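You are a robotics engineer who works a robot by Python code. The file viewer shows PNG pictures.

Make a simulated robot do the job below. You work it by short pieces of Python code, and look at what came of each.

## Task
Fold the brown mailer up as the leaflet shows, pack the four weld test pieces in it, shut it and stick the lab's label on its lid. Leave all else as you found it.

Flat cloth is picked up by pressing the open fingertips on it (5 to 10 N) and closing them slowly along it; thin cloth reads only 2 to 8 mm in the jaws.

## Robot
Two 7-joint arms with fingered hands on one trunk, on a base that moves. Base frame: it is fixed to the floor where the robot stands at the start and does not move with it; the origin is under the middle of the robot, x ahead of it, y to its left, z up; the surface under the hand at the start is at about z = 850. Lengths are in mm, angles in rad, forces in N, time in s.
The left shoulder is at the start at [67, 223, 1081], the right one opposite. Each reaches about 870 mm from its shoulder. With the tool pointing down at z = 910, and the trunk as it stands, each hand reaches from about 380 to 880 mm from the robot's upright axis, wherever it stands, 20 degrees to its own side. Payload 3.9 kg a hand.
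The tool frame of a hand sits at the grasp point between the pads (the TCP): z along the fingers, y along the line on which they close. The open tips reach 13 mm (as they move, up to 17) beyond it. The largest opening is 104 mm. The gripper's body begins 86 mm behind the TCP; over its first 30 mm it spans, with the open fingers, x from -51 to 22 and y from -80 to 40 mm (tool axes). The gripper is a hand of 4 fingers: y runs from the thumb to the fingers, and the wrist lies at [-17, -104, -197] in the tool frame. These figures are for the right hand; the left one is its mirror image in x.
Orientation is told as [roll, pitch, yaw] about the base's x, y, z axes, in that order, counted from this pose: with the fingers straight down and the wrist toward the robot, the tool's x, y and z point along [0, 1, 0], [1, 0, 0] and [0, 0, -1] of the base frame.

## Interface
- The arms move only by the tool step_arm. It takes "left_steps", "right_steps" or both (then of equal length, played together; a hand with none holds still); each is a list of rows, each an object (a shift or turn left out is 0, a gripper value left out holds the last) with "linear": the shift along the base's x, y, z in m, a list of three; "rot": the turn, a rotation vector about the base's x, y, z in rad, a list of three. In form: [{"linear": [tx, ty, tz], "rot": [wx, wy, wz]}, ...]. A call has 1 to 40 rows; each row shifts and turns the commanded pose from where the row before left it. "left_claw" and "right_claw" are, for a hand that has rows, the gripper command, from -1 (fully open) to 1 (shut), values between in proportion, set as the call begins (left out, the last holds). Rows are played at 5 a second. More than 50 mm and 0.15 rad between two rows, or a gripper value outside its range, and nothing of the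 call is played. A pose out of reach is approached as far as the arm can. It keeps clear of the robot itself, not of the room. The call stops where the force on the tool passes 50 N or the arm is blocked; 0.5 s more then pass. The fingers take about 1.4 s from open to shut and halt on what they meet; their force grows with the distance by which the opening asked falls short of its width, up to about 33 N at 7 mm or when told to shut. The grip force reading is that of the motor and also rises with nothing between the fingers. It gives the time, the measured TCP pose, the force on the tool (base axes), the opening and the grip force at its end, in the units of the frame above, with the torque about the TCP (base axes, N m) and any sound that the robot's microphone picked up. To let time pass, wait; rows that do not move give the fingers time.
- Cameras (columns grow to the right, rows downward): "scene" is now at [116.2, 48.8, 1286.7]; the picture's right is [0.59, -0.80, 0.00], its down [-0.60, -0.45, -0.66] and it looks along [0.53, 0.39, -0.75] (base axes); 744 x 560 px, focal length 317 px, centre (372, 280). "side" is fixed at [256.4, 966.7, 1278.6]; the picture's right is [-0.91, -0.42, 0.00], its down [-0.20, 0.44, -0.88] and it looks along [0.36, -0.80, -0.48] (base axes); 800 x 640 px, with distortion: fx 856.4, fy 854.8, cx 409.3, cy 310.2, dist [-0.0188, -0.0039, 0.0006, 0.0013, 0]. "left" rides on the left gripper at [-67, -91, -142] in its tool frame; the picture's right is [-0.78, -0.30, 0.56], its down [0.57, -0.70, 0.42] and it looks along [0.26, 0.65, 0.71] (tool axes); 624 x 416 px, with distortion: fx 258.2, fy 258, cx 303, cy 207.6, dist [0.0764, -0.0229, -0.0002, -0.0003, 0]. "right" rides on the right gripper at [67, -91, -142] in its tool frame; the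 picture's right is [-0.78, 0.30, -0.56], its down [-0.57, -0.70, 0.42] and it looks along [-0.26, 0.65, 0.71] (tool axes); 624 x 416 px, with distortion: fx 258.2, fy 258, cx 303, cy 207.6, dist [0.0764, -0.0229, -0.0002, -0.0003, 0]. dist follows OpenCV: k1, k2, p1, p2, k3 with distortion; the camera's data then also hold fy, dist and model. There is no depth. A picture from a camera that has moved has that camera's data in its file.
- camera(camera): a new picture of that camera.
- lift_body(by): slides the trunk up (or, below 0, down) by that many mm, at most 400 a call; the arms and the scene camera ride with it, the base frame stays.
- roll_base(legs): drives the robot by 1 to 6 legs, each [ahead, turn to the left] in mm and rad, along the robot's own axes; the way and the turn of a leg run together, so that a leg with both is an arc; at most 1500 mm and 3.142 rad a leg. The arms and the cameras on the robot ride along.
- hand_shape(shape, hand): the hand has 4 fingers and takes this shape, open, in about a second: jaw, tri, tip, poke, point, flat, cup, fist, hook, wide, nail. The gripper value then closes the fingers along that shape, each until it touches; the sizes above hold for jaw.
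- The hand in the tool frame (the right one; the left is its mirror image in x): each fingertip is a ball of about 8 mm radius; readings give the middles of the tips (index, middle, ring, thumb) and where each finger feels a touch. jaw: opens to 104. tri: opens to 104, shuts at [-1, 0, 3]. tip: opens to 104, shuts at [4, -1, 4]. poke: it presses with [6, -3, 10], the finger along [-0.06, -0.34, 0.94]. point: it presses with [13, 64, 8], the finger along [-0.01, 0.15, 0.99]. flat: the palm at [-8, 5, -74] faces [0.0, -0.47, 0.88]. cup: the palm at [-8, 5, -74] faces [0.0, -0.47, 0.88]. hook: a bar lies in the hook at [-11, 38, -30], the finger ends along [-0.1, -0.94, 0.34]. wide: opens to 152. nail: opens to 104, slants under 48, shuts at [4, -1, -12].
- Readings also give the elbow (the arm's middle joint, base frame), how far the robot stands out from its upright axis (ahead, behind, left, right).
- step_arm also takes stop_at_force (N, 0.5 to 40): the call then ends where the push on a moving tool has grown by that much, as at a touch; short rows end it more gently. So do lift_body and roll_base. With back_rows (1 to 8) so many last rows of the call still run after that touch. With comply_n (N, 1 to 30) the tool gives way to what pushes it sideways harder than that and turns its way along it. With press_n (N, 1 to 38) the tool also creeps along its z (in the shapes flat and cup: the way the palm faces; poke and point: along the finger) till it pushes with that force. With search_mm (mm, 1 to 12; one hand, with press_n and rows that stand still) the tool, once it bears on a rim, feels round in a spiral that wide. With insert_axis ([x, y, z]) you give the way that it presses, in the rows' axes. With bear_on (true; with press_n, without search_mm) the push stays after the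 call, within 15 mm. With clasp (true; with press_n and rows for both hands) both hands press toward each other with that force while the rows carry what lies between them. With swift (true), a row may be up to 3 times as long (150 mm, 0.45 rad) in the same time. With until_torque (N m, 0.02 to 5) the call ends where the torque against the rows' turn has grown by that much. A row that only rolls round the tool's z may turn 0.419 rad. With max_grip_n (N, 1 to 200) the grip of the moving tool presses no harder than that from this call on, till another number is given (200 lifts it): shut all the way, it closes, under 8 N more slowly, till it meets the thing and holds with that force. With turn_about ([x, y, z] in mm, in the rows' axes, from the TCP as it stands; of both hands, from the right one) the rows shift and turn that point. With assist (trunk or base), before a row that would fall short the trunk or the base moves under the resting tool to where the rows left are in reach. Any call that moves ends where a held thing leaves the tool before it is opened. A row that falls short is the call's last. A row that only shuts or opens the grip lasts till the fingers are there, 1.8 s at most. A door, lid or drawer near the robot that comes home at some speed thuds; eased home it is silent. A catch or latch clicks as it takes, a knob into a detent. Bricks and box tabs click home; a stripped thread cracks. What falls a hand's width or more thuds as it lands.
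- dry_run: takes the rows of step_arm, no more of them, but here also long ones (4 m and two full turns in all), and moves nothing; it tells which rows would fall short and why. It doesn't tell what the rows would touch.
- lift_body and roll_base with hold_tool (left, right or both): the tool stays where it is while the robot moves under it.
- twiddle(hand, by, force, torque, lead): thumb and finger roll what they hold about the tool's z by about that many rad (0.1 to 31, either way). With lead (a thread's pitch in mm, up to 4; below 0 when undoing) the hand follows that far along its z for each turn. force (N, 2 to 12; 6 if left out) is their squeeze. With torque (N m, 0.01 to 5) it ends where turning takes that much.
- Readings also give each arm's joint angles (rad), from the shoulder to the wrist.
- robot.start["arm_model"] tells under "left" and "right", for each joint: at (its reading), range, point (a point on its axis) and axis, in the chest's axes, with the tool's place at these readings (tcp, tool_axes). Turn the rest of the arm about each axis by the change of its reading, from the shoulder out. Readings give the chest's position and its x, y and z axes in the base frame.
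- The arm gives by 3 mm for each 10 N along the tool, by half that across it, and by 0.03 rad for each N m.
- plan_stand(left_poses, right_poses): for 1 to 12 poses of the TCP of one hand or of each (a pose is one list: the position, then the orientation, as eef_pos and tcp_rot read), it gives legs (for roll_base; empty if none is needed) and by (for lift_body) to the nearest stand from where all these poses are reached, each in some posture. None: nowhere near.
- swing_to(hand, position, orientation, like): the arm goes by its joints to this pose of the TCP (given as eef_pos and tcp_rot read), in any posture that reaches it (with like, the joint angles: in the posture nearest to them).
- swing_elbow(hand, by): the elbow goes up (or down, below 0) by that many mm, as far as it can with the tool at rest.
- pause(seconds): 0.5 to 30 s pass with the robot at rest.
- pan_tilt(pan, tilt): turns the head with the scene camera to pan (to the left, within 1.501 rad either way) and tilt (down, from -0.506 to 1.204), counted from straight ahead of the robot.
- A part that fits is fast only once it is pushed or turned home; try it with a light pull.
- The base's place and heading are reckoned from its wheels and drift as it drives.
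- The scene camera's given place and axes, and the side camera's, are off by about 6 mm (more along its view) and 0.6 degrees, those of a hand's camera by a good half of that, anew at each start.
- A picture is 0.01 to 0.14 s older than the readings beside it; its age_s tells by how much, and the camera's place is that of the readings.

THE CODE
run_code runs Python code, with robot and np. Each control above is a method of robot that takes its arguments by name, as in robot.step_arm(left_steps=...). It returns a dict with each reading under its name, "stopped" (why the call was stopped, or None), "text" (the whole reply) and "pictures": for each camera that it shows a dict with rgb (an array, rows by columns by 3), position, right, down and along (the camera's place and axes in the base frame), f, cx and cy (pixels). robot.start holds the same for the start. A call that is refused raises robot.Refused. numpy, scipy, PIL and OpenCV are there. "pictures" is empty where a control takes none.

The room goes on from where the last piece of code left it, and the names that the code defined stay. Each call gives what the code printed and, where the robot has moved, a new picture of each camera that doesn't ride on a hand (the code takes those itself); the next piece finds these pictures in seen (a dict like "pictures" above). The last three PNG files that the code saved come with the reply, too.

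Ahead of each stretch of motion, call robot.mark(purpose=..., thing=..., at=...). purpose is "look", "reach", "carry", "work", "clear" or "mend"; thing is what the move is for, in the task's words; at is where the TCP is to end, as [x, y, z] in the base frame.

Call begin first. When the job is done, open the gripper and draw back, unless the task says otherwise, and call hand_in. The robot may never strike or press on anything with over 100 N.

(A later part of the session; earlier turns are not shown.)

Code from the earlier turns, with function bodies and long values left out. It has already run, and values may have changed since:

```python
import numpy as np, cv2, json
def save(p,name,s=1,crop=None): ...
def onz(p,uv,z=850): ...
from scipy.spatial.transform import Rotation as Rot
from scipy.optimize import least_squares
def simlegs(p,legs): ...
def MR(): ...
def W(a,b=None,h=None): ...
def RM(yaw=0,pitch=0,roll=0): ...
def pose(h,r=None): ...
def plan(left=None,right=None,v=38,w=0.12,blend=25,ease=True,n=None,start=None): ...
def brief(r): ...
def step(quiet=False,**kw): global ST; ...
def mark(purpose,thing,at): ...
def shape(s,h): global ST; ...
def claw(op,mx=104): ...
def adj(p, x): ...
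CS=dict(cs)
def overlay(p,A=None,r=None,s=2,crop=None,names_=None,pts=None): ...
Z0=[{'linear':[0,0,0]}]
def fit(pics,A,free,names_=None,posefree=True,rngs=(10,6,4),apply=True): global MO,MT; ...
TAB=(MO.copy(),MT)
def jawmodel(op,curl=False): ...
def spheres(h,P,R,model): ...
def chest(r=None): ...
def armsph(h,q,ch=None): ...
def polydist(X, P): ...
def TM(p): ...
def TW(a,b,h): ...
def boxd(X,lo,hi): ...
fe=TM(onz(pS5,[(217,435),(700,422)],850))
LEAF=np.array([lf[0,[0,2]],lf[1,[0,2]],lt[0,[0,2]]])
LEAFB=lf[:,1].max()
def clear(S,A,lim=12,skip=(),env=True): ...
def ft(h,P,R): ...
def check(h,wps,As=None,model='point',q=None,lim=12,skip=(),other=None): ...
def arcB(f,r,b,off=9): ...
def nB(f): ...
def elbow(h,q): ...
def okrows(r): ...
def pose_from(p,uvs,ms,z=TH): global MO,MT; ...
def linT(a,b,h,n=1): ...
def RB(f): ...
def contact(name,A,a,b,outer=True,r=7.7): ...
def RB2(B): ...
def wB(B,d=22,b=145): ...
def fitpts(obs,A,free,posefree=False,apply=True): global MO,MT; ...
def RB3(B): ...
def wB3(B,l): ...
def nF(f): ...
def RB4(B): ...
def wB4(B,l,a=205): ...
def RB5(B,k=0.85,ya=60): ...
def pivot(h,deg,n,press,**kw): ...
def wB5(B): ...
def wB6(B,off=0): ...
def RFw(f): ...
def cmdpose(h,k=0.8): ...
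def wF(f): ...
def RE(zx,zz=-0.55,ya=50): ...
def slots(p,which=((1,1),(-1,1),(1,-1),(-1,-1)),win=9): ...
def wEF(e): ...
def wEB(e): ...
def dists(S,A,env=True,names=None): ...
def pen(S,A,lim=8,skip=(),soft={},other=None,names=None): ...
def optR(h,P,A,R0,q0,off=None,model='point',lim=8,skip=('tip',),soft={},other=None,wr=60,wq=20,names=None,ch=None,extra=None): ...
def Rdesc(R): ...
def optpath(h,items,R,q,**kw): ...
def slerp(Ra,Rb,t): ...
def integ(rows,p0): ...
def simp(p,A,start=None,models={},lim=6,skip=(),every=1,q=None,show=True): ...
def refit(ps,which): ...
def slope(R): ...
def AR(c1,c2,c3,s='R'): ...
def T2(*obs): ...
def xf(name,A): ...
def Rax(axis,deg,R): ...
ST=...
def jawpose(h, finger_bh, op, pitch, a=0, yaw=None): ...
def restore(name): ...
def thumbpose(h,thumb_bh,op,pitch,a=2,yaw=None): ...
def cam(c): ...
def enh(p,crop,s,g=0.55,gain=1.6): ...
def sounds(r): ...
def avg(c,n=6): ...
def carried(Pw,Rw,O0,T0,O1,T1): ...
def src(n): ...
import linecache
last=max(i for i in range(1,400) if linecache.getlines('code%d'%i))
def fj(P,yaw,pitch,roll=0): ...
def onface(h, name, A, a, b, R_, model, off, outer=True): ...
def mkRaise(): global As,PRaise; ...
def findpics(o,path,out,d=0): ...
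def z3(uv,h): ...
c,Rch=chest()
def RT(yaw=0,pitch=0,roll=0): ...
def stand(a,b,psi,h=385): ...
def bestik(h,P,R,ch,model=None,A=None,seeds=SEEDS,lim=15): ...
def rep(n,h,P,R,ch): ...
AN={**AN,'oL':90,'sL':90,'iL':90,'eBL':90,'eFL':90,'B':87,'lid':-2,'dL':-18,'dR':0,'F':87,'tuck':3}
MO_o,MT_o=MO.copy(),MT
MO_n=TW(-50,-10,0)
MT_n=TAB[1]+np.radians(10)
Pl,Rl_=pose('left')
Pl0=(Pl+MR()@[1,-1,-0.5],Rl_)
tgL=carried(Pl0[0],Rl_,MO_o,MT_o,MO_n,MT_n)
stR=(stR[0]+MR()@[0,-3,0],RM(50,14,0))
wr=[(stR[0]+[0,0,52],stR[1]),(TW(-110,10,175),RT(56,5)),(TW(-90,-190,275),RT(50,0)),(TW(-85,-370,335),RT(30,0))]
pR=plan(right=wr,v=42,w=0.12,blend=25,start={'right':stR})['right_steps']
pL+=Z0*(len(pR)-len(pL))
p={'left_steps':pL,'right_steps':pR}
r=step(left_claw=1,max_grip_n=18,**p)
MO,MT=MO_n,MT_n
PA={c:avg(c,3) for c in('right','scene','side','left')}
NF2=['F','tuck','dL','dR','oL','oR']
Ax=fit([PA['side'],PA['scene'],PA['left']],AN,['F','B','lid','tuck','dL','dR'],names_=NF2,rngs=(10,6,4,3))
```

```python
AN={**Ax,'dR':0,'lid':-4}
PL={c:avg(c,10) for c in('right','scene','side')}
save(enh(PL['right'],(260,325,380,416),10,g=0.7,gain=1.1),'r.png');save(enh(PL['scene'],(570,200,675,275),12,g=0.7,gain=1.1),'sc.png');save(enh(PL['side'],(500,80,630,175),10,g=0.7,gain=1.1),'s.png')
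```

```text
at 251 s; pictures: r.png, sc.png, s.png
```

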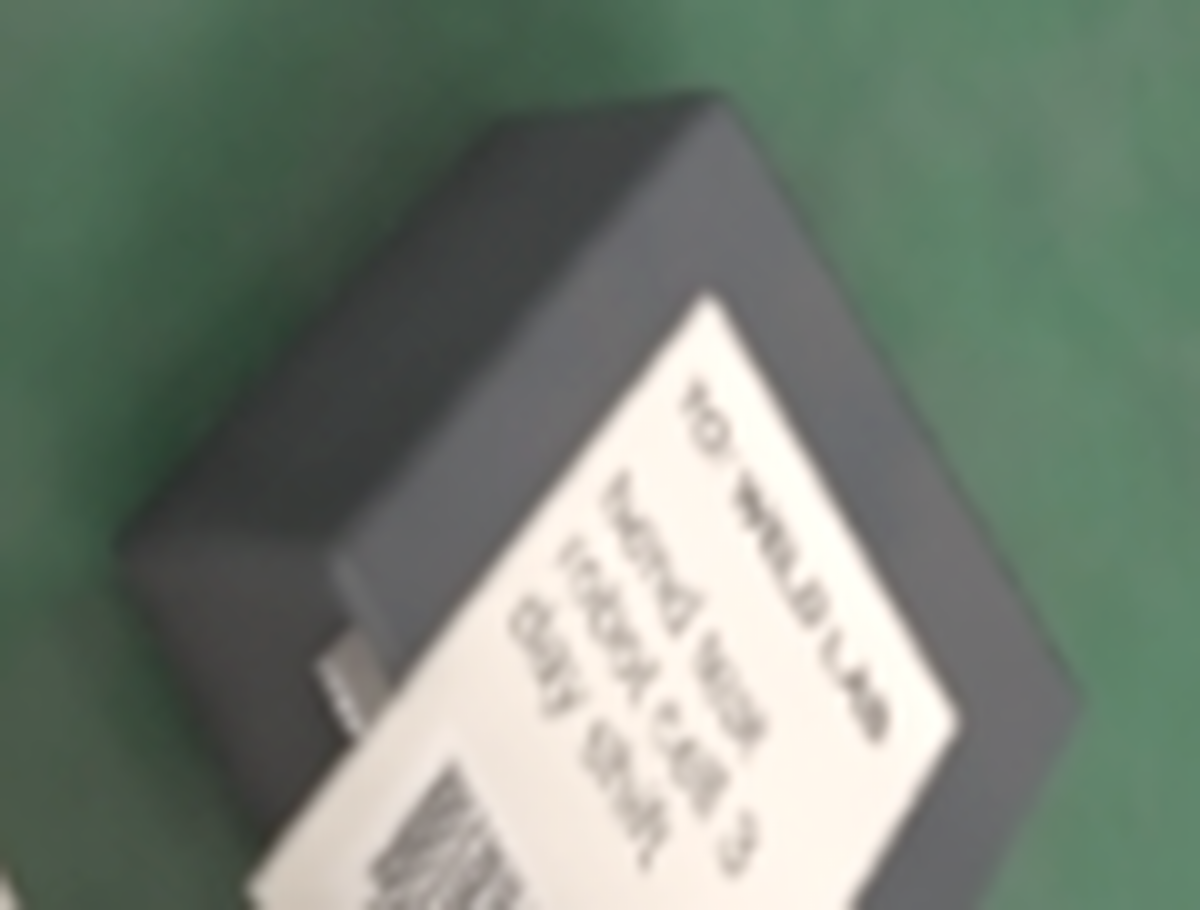

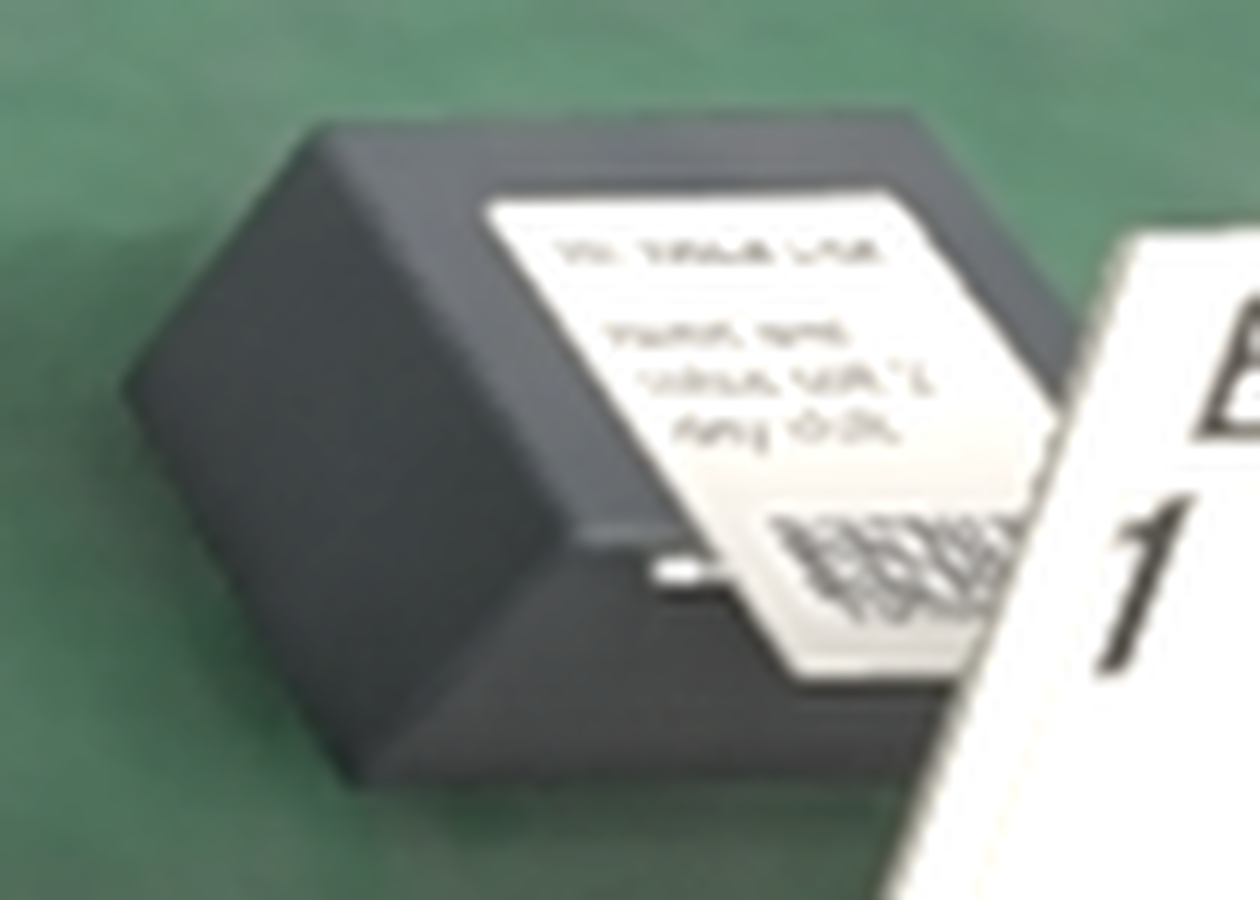

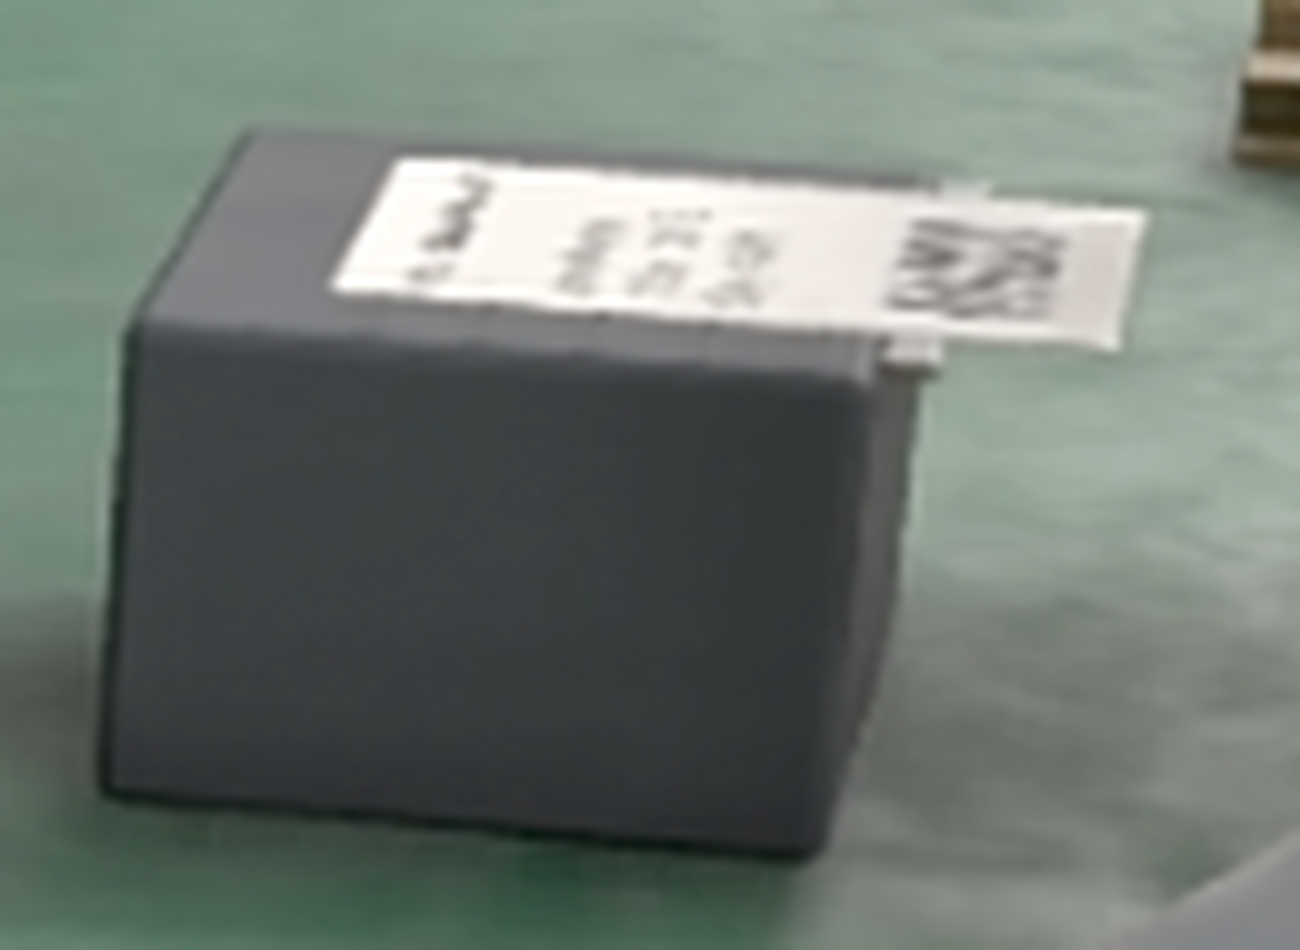

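```python
def uvz(o,s,u,v): return (o[0]+(u+.5)/s-.5,o[1]+(v+.5)/s-.5)
Ru=lambda u,v:(PL['right'],uvz((260,325),10,u,v));Su=lambda u,v:(PL['scene'],uvz((570,200),12,u,v));Du=lambda u,v:(PL['side'],uvz((500,80),10,u,v))
LB={}
for n,ob in {'BL':[Ru(707,290),Su(482,200),Du(330,289)],'BR':[Ru(962,718),Su(890,189),Du(399,157)],'FL':[Ru(245,892),Su(797,681),Du(1120,350)],'lipL':[Ru(314,662),Su(652,570),Du(942,360)],'dispFLtop':[Ru(332,552),Su(570,535),Du(868,382)],'dispBLtop':[Ru(712,92),Su(318,122),Du(132,325)],'dispFLbot':[Ru(113,548),Su(355,788),Du(822,862)],'dispBRtop':[Ru(1088,698),Su(912,108),Du(248,130)]}.items():
    X,e=T2(*ob);LB[n]=TM(X);print(n,TM(X).round(1),e)
print('FR',TM(onz(PL['side'],[Du(1149,211)[1]],849.7+LB['FL'][2])[0]))
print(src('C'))
```

```text
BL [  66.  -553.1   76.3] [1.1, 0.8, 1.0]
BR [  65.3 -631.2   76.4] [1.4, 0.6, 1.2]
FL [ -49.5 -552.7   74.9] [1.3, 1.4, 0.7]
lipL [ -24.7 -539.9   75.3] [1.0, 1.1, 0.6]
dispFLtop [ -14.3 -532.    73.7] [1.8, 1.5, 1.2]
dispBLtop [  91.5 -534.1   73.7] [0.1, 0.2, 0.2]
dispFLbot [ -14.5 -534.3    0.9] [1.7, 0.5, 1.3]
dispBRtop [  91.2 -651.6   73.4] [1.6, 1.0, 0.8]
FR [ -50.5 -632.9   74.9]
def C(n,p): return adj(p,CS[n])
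at 251 s; pictures: none, as the robot has not moved
```

```python
LEAF0=LEAF.copy()
def envd(Xw):
    X=TM(Xw);o={'table':boxd(X,(fe[:,0].mean(),-1350,-28),(375,265,0)),'wall':385-X[:,0]}
    d1=polydist(X[:,[0,2]],LEAF);d2=np.maximum(0,np.maximum(X[:,1]-LEAFB,LEAFB-435-X[:,1]));o['leaflet']=np.hypot(d1,d2)
    o['disp']=np.minimum(boxd(X,(-14.5,-652,0),(91.5,-533,75)),boxd(X,(-25,-645,71),(-14,-540,75.5)));return o
Pl,Rl_=pose('left')
wl=[(Pl+MR()@[0,-4,85],Rl_),(TW(-125,270,175),RT(-62,0)),(TW(-165,470,205),RT(-50,0))]
pL=plan(left=wl,v=42,w=0.12,blend=25)
qs=simp(pL,AN,models={'left':jawmodel(50)},lim=10,every=3)
print(robot.dry_run(**pL)['text'][:60])
p0=np.array(ST['robot x, y, heading']);print(p0)
gT=TW(-566,-272,0);goal=np.array([gT[0]-(c[0]-p0[0]),gT[1]-(c[1]-p0[1]),TAB[1]+np.radians(3)])
mk=lambda v:[[v[0],1.0],[0,goal[2]-p0[2]-2.05],[v[1],1.05]]
s=least_squares(lambda v:(simlegs(p0,mk(v))-goal)[:2],[-330,330]);LEGS=[[float(a),float(b)] for a,b in mk(s.x)];print(LEGS)
def simbase(p0,legs,S,A,n=8):
    for i,(d,t) in enumerate(legs):
        for f in np.linspace(0,1,n+1)[1:]:
            p1=simlegs(p0,legs[:i]+[[d*f,t*f]]);Rz=Rot.from_euler('z',p1[2]-p0[2]).as_matrix()
            S1_={k:np.c_[(v[:,:3]-[p0[0],p0[1],0])@Rz.T+[p1[0],p1[1],0],v[:,3]] for k,v in S.items()}
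            print(i,TM([p1[0],p1[1],0])[:2].round(),round(np.degrees(p1[2]-TAB[1])),clear(S1_,A,70)[:3])
S={**{'L'+k:v for k,v in {**spheres('left',*wl[-1],jawmodel(50)),**armsph('left',qs['left'])}.items()},**{'R'+k:v for k,v in {**spheres('right',*pose('right'),jawmodel(104)),**armsph('right',ST['right_joint angles'])}.items()}}
simbase(p0,LEGS,S,AN,6)
```

```text
0  l[-4, 122, 39] [] 
3  l[-8, 169, 126] [] 
6  l[-16, 282, 171] [] 
9  l[-14, 401, 191] [] 
12  l[-11, 493, 205] [] 
{'left': [-0.24, 0.92, 0.77, 2.05, 1.63, -1.76, -0.68], 'right': [1.21, 2.02, -0.96, 2.07, 2.12, -1.01, -0.16]}
every row is in reach
left fingertips at the last pose, as n
[-112.3  188.1    0.1]
[[-326.28567720348406, 1.0], [0.0, -1.9451888904314738], [336.6911538926792, 1.05]]
0 [-622.    5.] 7 []
0 [-676.   -6.] 16 []
0 [-726.  -25.] 26 []
0 [-773.  -52.] 35 []
0 [-815.  -87.] 45 []
0 [-850. -129.] 54 []
1 [-850. -129.] 36 []
1 [-850. -129.] 17 []
1 [-850. -129.] -1 []
1 [-850. -129.] -20 []
1 [-850. -129.] -39 []
1 [-850. -129.] -57 []
2 [-816. -173.] -47 []
2 [-774. -210.] -37 []
2 [-727. -240.] -27 []
2 [-675. -261.] -17 []
2 [-620. -273.] -7 []
2 [-564. -275.] 3 []
at 251 s; pictures: scene, side
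```

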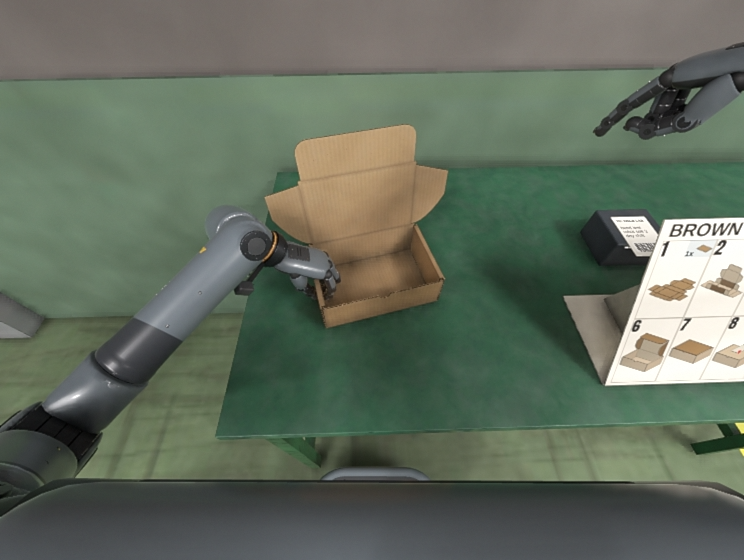

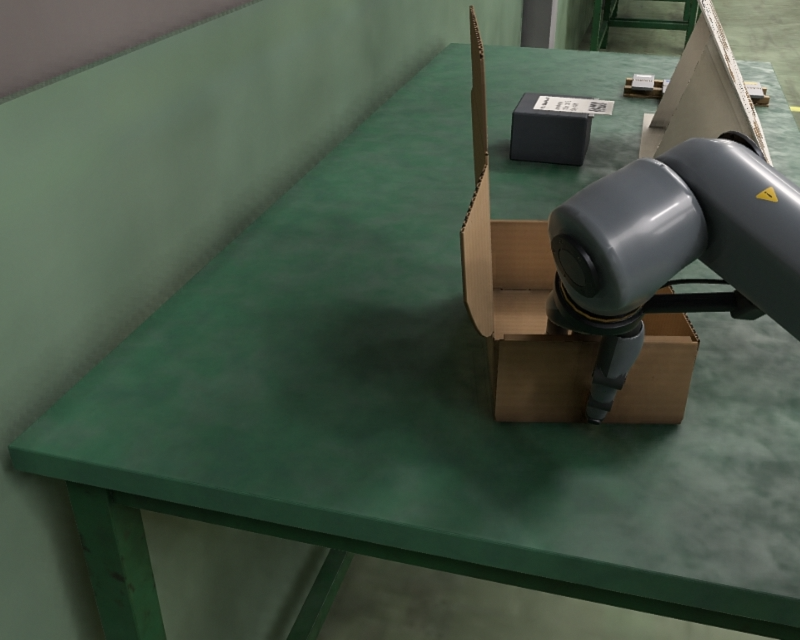

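```python
mark('clear','the folded mailer',wl[-1][0])
r=step(left_steps=Z0*2+pL['left_steps'],left_claw=claw(50),max_grip_n=200);print(sounds(r))
PB={c:avg(c,6) for c in('right','scene','side','left')}
AN=fit([PB['side'],PB['scene'],PB['left'],PB['right']],AN,['F','B','lid','tuck','dL','dR'],names_=NF2,rngs=(6,4,3))
print(TM(MO),np.degrees(MT-TAB[1]));BOXT=(TM(MO),MT-TAB[1])
save(overlay(PB['scene'],AN,None,s=4,crop=(240,110,470,340)),'sc.png');save(overlay(PB['side'],AN,None,s=2.4,crop=(400,0,760,440)),'s.png')
```

```text
stopped: None | t 255.8 | chest z 1234.8
left M [ -9.8 494.1 203.9] ypr [-62.9   0.1  -0.2] F [-0.   0.4  0.3] T [-0.01, 0.02, 0.01] op 50.3 g 0.1 jaw
    tips [[-3.3, 460.4, 199.8], [15.3, 470.6, 200.0], [33.1, 479.8, 204.5], [-25.6, 524.2, 201.3]] q [-0.26, 0.94, 0.77, 2.04, 1.64, -1.73, -0.69]
right M [-118.6 -346.3  340.6] ypr [15.9 -0.2  0.5] F [-0.2 -0.2  0.2] T [-0.04, 0.02, 0.05] op 0.0 g 0.0 point
    tips [[-61.9, -317.1, 341.2], [-122.1, -359.3, 397.2], [-120.2, -378.5, 402.4], [-94.0, -321.3, 367.6]] q [1.21, 2.02, -0.96, 2.08, 2.11, -1.0, -0.14]
  * left joints allow a turn about the tool's z of [2.618, -3.142]
[]
shift [ 1.7 -1.1] turn 0.78 {'F': np.float64(86.5), 'B': np.float64(86.0), 'lid': np.float64(-0.5), 'tuck': np.float64(2.9), 'dL': np.float64(-18.5), 'dR': np.float64(2.4)} [(78, 0.25), (105, 0.41), (21, 0.67), (62, 0.29)]
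[-42.5  -9.1   0. ] 13.600716817778215
at 256 s; pictures: scene, side, sc.png, s.png
```

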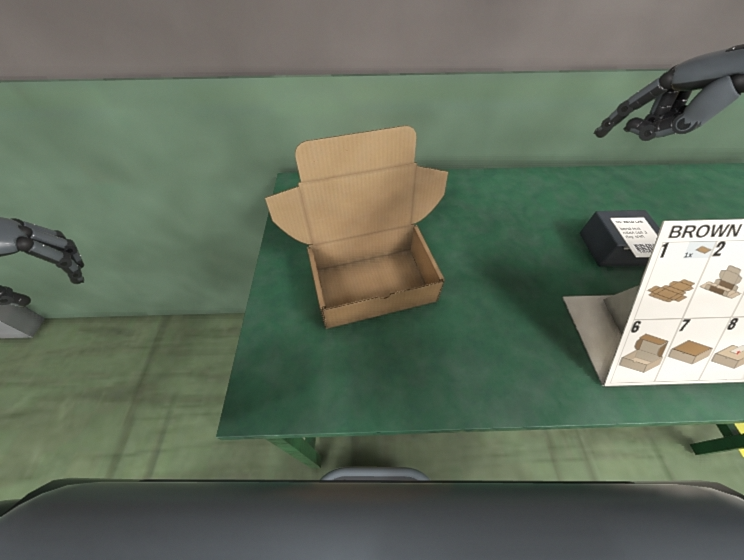

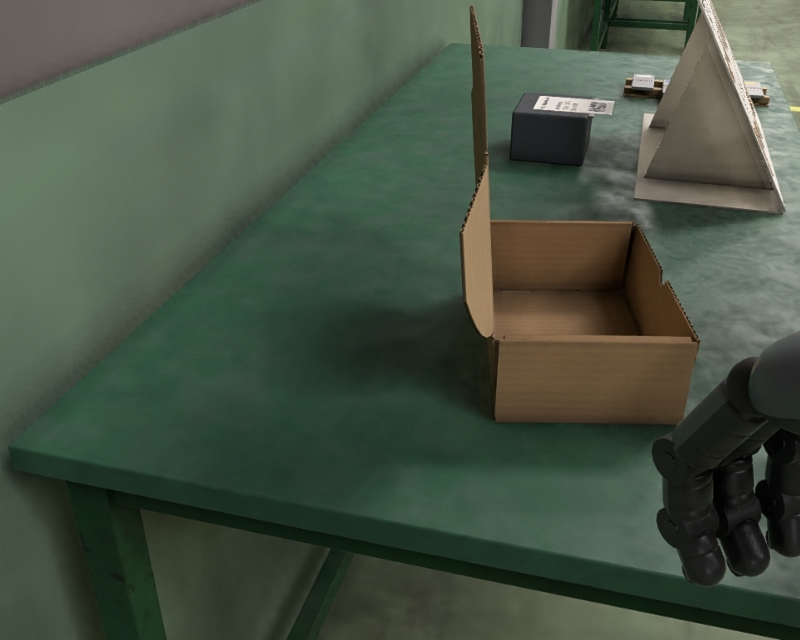

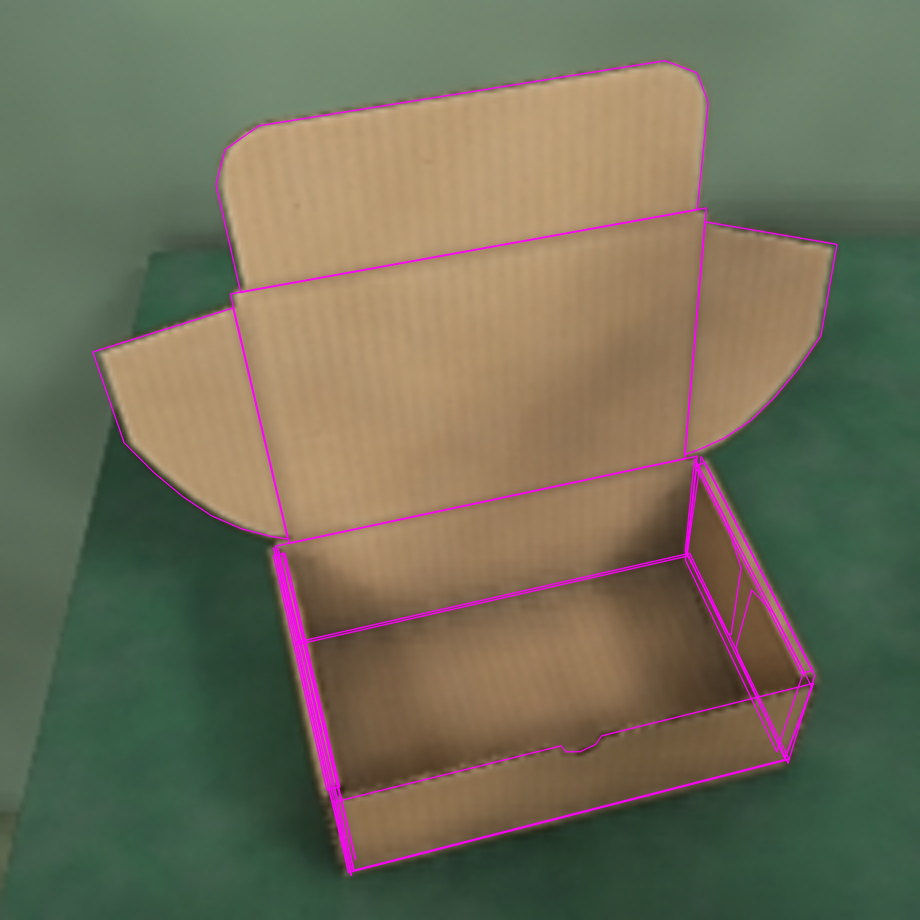

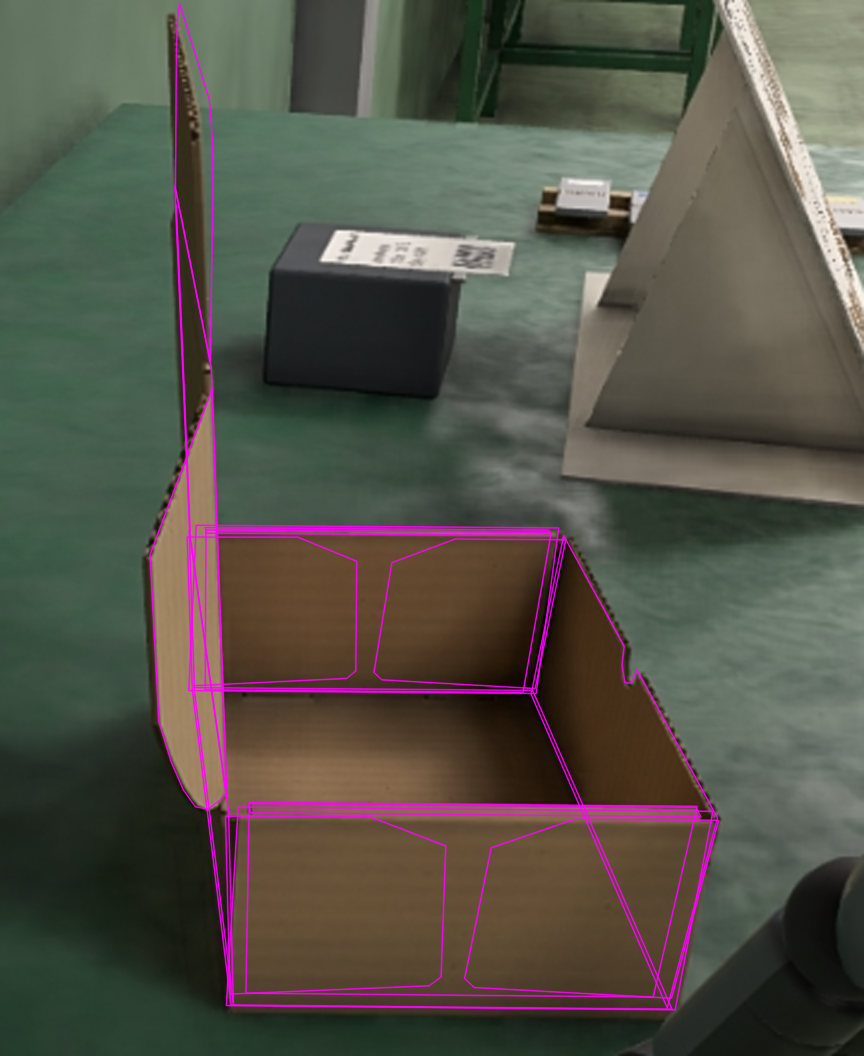

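```python
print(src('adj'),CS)
mark('reach','the four weld test pieces on their rack',TW(-47,-608,340))
r=shape('jaw','right')
r=robot.roll_base(legs=LEGS);ST=r;brief(r);print(r['robot x, y, heading'],goal)
PC={c:avg(c,6) for c in('right','scene','side','left')}
save(overlay(PC['scene'],AN,ST,s=2),'sc.png');save(PC['right'],'r.png',2)
```

```text
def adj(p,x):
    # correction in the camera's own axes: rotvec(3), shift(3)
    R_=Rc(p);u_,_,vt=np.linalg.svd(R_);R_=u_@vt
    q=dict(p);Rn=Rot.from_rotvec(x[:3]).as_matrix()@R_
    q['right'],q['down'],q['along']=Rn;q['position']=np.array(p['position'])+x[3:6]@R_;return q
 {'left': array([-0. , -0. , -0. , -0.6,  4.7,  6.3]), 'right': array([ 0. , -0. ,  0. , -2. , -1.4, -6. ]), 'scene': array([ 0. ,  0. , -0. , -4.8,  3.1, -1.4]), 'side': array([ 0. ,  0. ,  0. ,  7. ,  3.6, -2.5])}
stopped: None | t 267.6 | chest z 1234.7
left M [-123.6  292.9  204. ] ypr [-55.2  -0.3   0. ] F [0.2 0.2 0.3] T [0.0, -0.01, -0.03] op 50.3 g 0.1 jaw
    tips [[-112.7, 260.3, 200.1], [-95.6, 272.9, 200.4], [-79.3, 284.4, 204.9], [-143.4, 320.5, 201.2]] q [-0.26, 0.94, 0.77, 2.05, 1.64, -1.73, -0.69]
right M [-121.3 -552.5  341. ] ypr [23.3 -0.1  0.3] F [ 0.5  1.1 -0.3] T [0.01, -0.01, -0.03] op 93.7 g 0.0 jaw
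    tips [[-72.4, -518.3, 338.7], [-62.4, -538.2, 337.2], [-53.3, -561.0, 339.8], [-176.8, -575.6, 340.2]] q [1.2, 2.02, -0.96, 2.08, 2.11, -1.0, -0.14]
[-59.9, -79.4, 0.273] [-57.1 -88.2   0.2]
at 272 s; pictures: scene, side, sc.png, r.png
```

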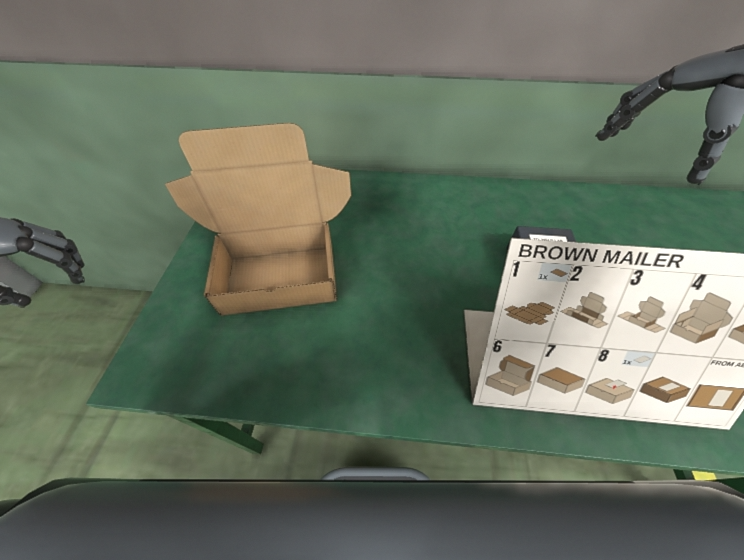

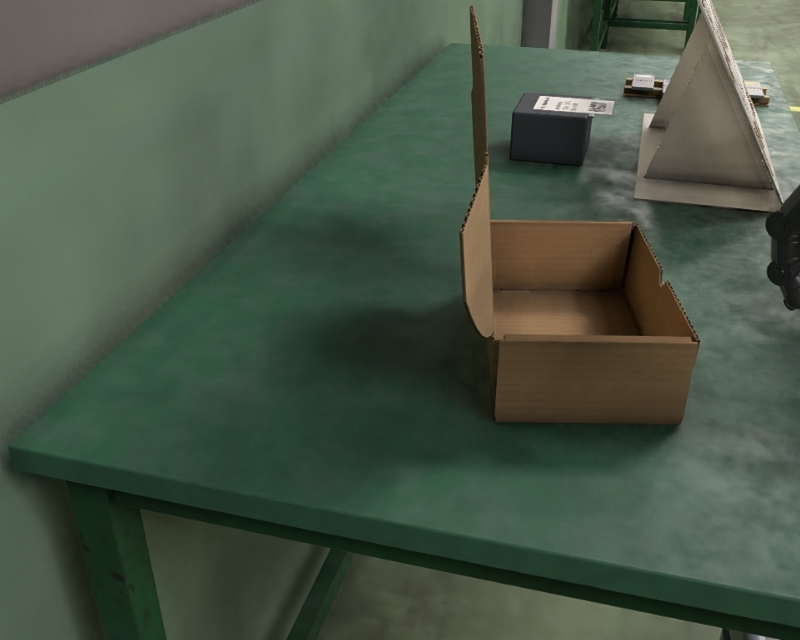

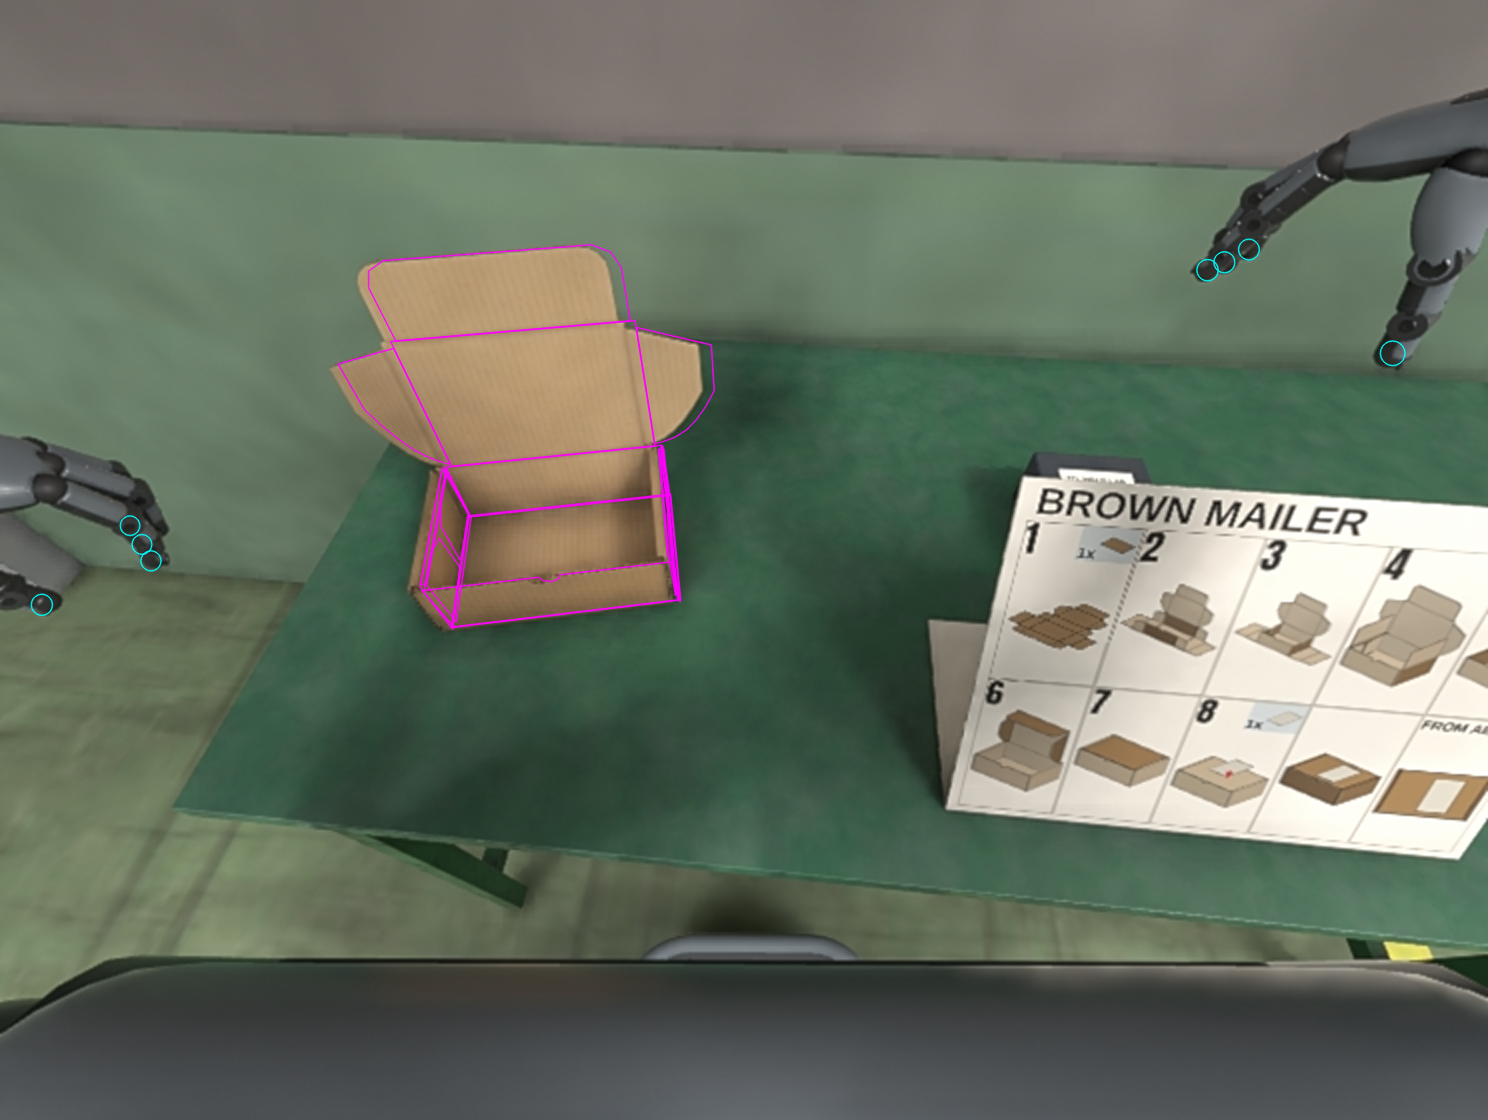

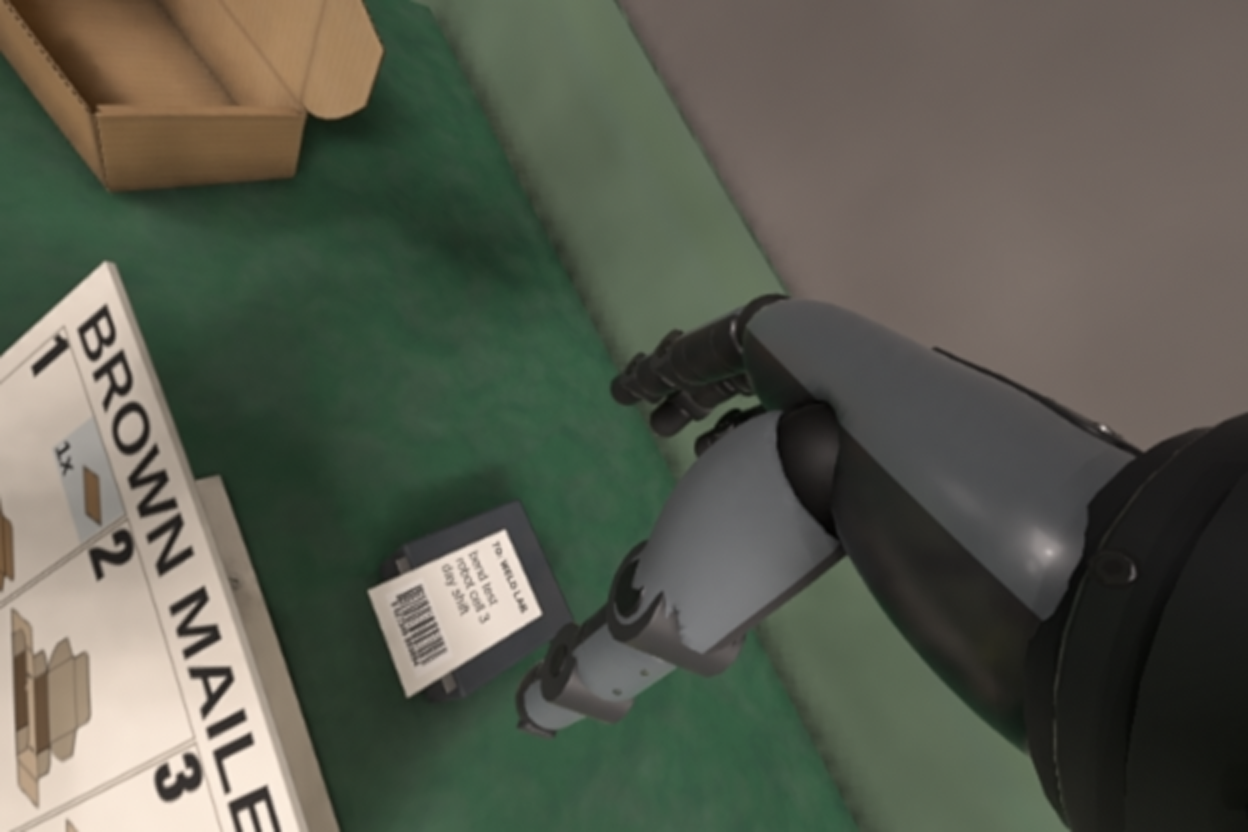

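```python
MO_o,MT_o=MO.copy(),MT
Ax=fit([PC['scene'],PC['left'],PC['right']],AN,[],names_=NF2,rngs=(10,6,4,3))
pr=PC['right'];g=pr['rgb'].astype(float).sum(2)
save(enh(pr,(170,240,300,360),9,g=0.8,gain=1.0),'r.png')
save(enh(PC['scene'],(560,335,744,435),7,g=1.3,gain=1.0),'sc.png');save(overlay(PC['left'],AN,ST,s=2),'l.png')
```

```text
shift [1.2 9.5] turn 0.55 {} [(110, 0.63), (53, 0.33), (30, 0.31)]
at 272 s; pictures: r.png, sc.png, l.png
```

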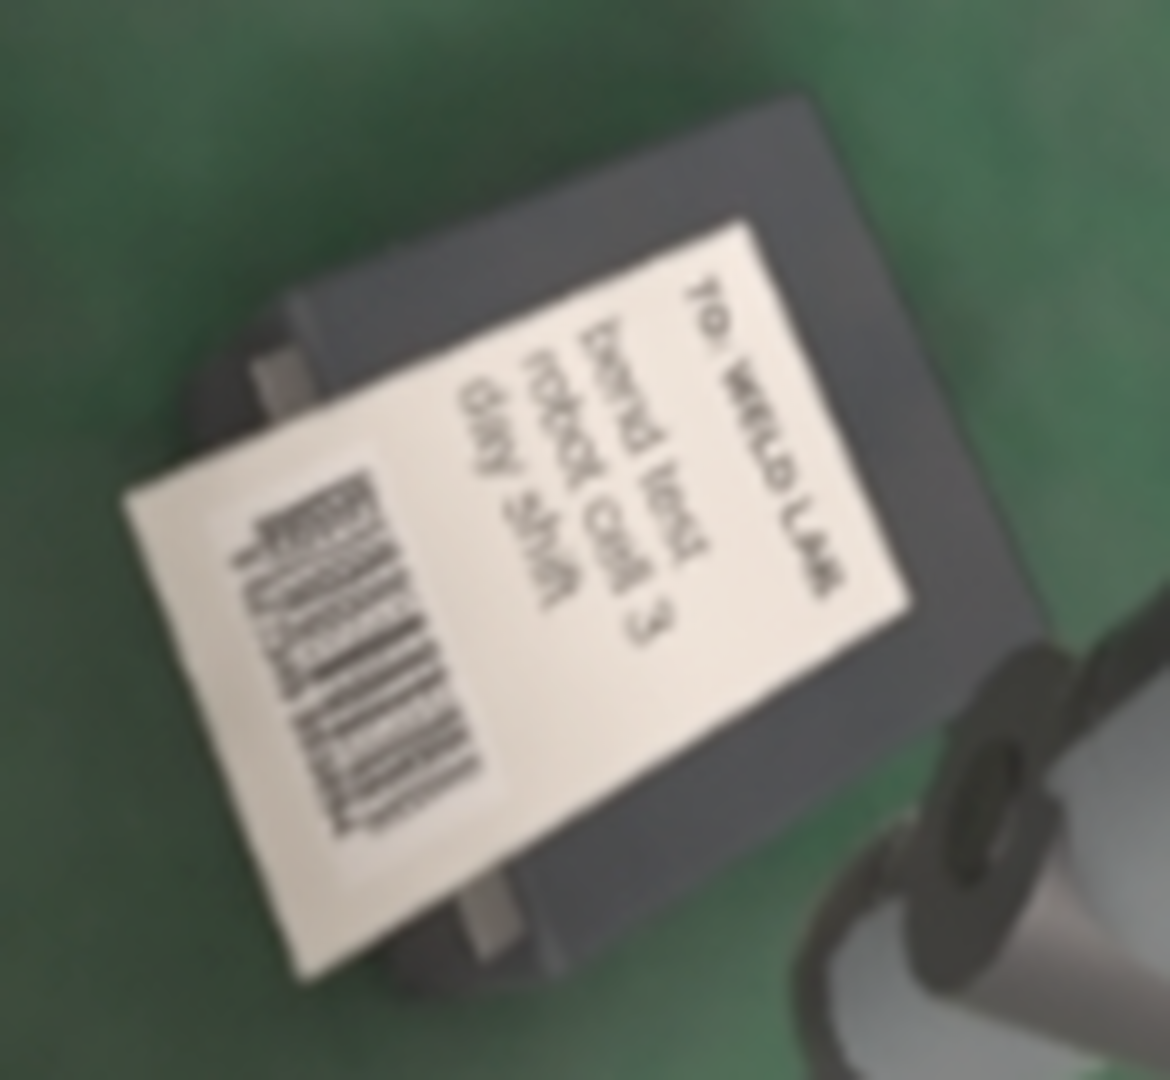

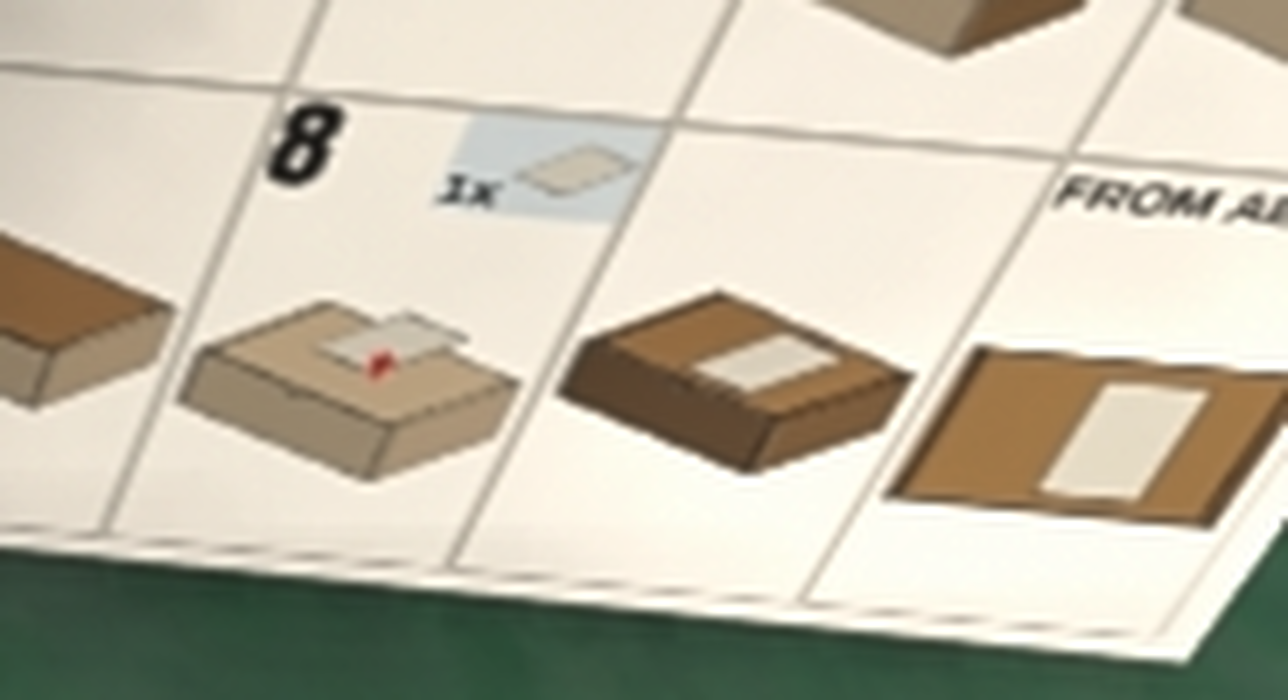

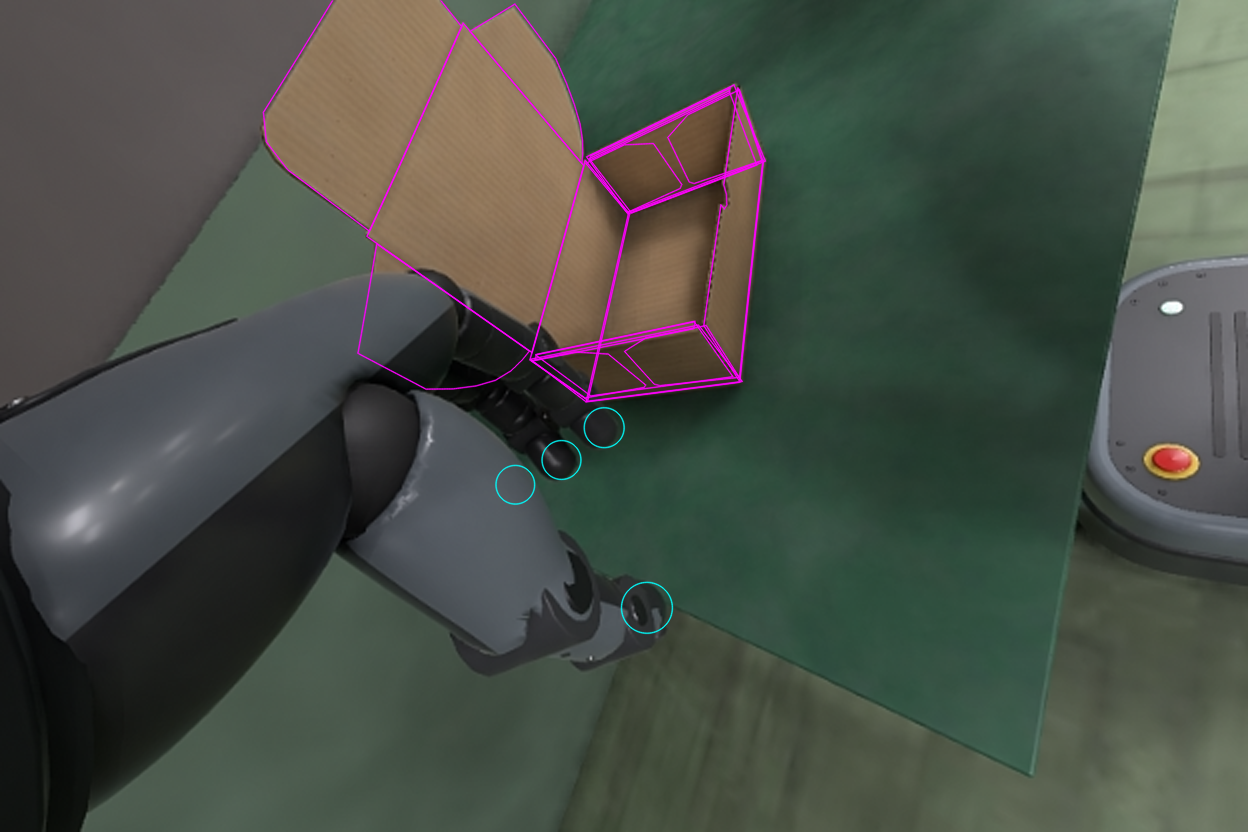

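```python
Ru=lambda u,v:uvz((170,240),9,u,v)
LB['FR']=np.array([-50.3,-631.8,74.9])
new={n:onz(pr,[Ru(*uv)],849.7+LB[n][2])[0] for n,uv in {'BL':(745,216),'BR':(914,604),'FL':(120,495),'FR':(303,987),'lipL':(251,361),'dispBLtop':(803,88)}.items()}
for n in new: print(n,(TM(new[n])-LB[n]).round(1))
old=[TW(*LB[n])[:2] for n in new]+[(MO_o+Rot.from_euler('z',MT_o).apply([x,y,0]))[:2] for x in(-76,76) for y in(-120,0,120)]
nw=[new[n][:2] for n in new]+[W(x,y,0)[:2] for x in(-76,76) for y in(-120,0,120)]
old=np.array(old);nw=np.array(nw);oc,nc=old.mean(0),nw.mean(0)
H_=(old-oc).T@(nw-nc);dth=np.arctan2(H_[0,1]-H_[1,0],H_[0,0]+H_[1,1]);Rz=Rot.from_euler('z',dth).as_matrix()
tz=np.r_[nc,0]-Rz@np.r_[oc,0];print(np.degrees(dth),np.round((np.c_[old,np.zeros(len(old))]@Rz.T+tz)[:,:2]-nw,1).tolist())
print(PB['side']['position'],PC['side']['position'],PB['side']['along'],PC['side']['along'])
```

```text
BL [ 8.5 12.6  0. ]
BR [ 9.  12.8  0. ]
FL [ 8.6 11.8  0. ]
FR [ 9.6 13.   0. ]
lipL [ 8.3 10.4  0. ]
dispBLtop [ 7.6 12.7  0. ]
0.9525504203501353 [[-0.4, -0.5], [0.5, -0.6], [-0.2, -1.6], [0.3, -2.7], [-0.5, 0.2], [0.2, -0.1], [1.0, 0.7], [0.2, 0.4], [-0.5, 0.0], [0.6, 1.7], [-0.2, 1.4], [-1.0, 1.0]]
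[ 248.3  967.4 1276.6] [ 248.3  967.4 1276.6] [ 0.4 -0.8 -0.5] [ 0.4 -0.8 -0.5]
at 272 s; pictures: none, as the robot has not moved
```

```python
TAB=(Rz@TAB[0]+tz,TAB[1]+dth);SIDEX=(Rz.copy(),tz.copy())
def C(n,p):
    q=adj(p,CS[n])
    if n=='side':
        q['position']=SIDEX[0]@q['position']+SIDEX[1]
        for k in('right','down','along'): q[k]=SIDEX[0]@np.array(q[k])
    return q
for n in('BL','BR','FL','FR'): LB[n]=TM(new[n])
PC['side']=avg('side',4)
AN=fit([PC['side'],PC['scene'],PC['left'],PC['right']],AN,['F','B','lid','tuck','dL','dR'],names_=NF2,rngs=(5,3))
print(TM(MO),np.degrees(MT-TAB[1]));c,Rch=chest();print(TM(c),np.degrees(np.arctan2(Rch[1,0],Rch[0,0])-TAB[1]))
print({n:LB[n].round(1).tolist() for n in('BL','BR','FL','FR')})
mark('look','the four weld test pieces on their rack',pose('right')[0])
r=robot.pan_tilt(pan=-0.75,tilt=0.8);ST=r
SR=avg('scene',8);save(SR,'sc.png',2)
```

```text
shift [-1.   0.5] turn -0.13 {'F': np.float64(87.0), 'B': np.float64(86.4), 'lid': np.float64(-0.7), 'tuck': np.float64(0.5), 'dL': np.float64(-19.2), 'dR': np.float64(-1.0)} [(76, 0.18), (106, 0.61), (57, 0.31), (29, 0.73)]
[-43.8  -9.7   0. ] 13.060436580060633
[-568.1 -268.8  385. ] 4.520271201675727
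{'BL': [66.4, -552.7, 76.4], 'BR': [65.0, -630.5, 76.4], 'FL': [-49.0, -551.1, 74.9], 'FR': [-50.1, -629.1, 74.9]}
at 278 s; pictures: scene, side, sc.png
```

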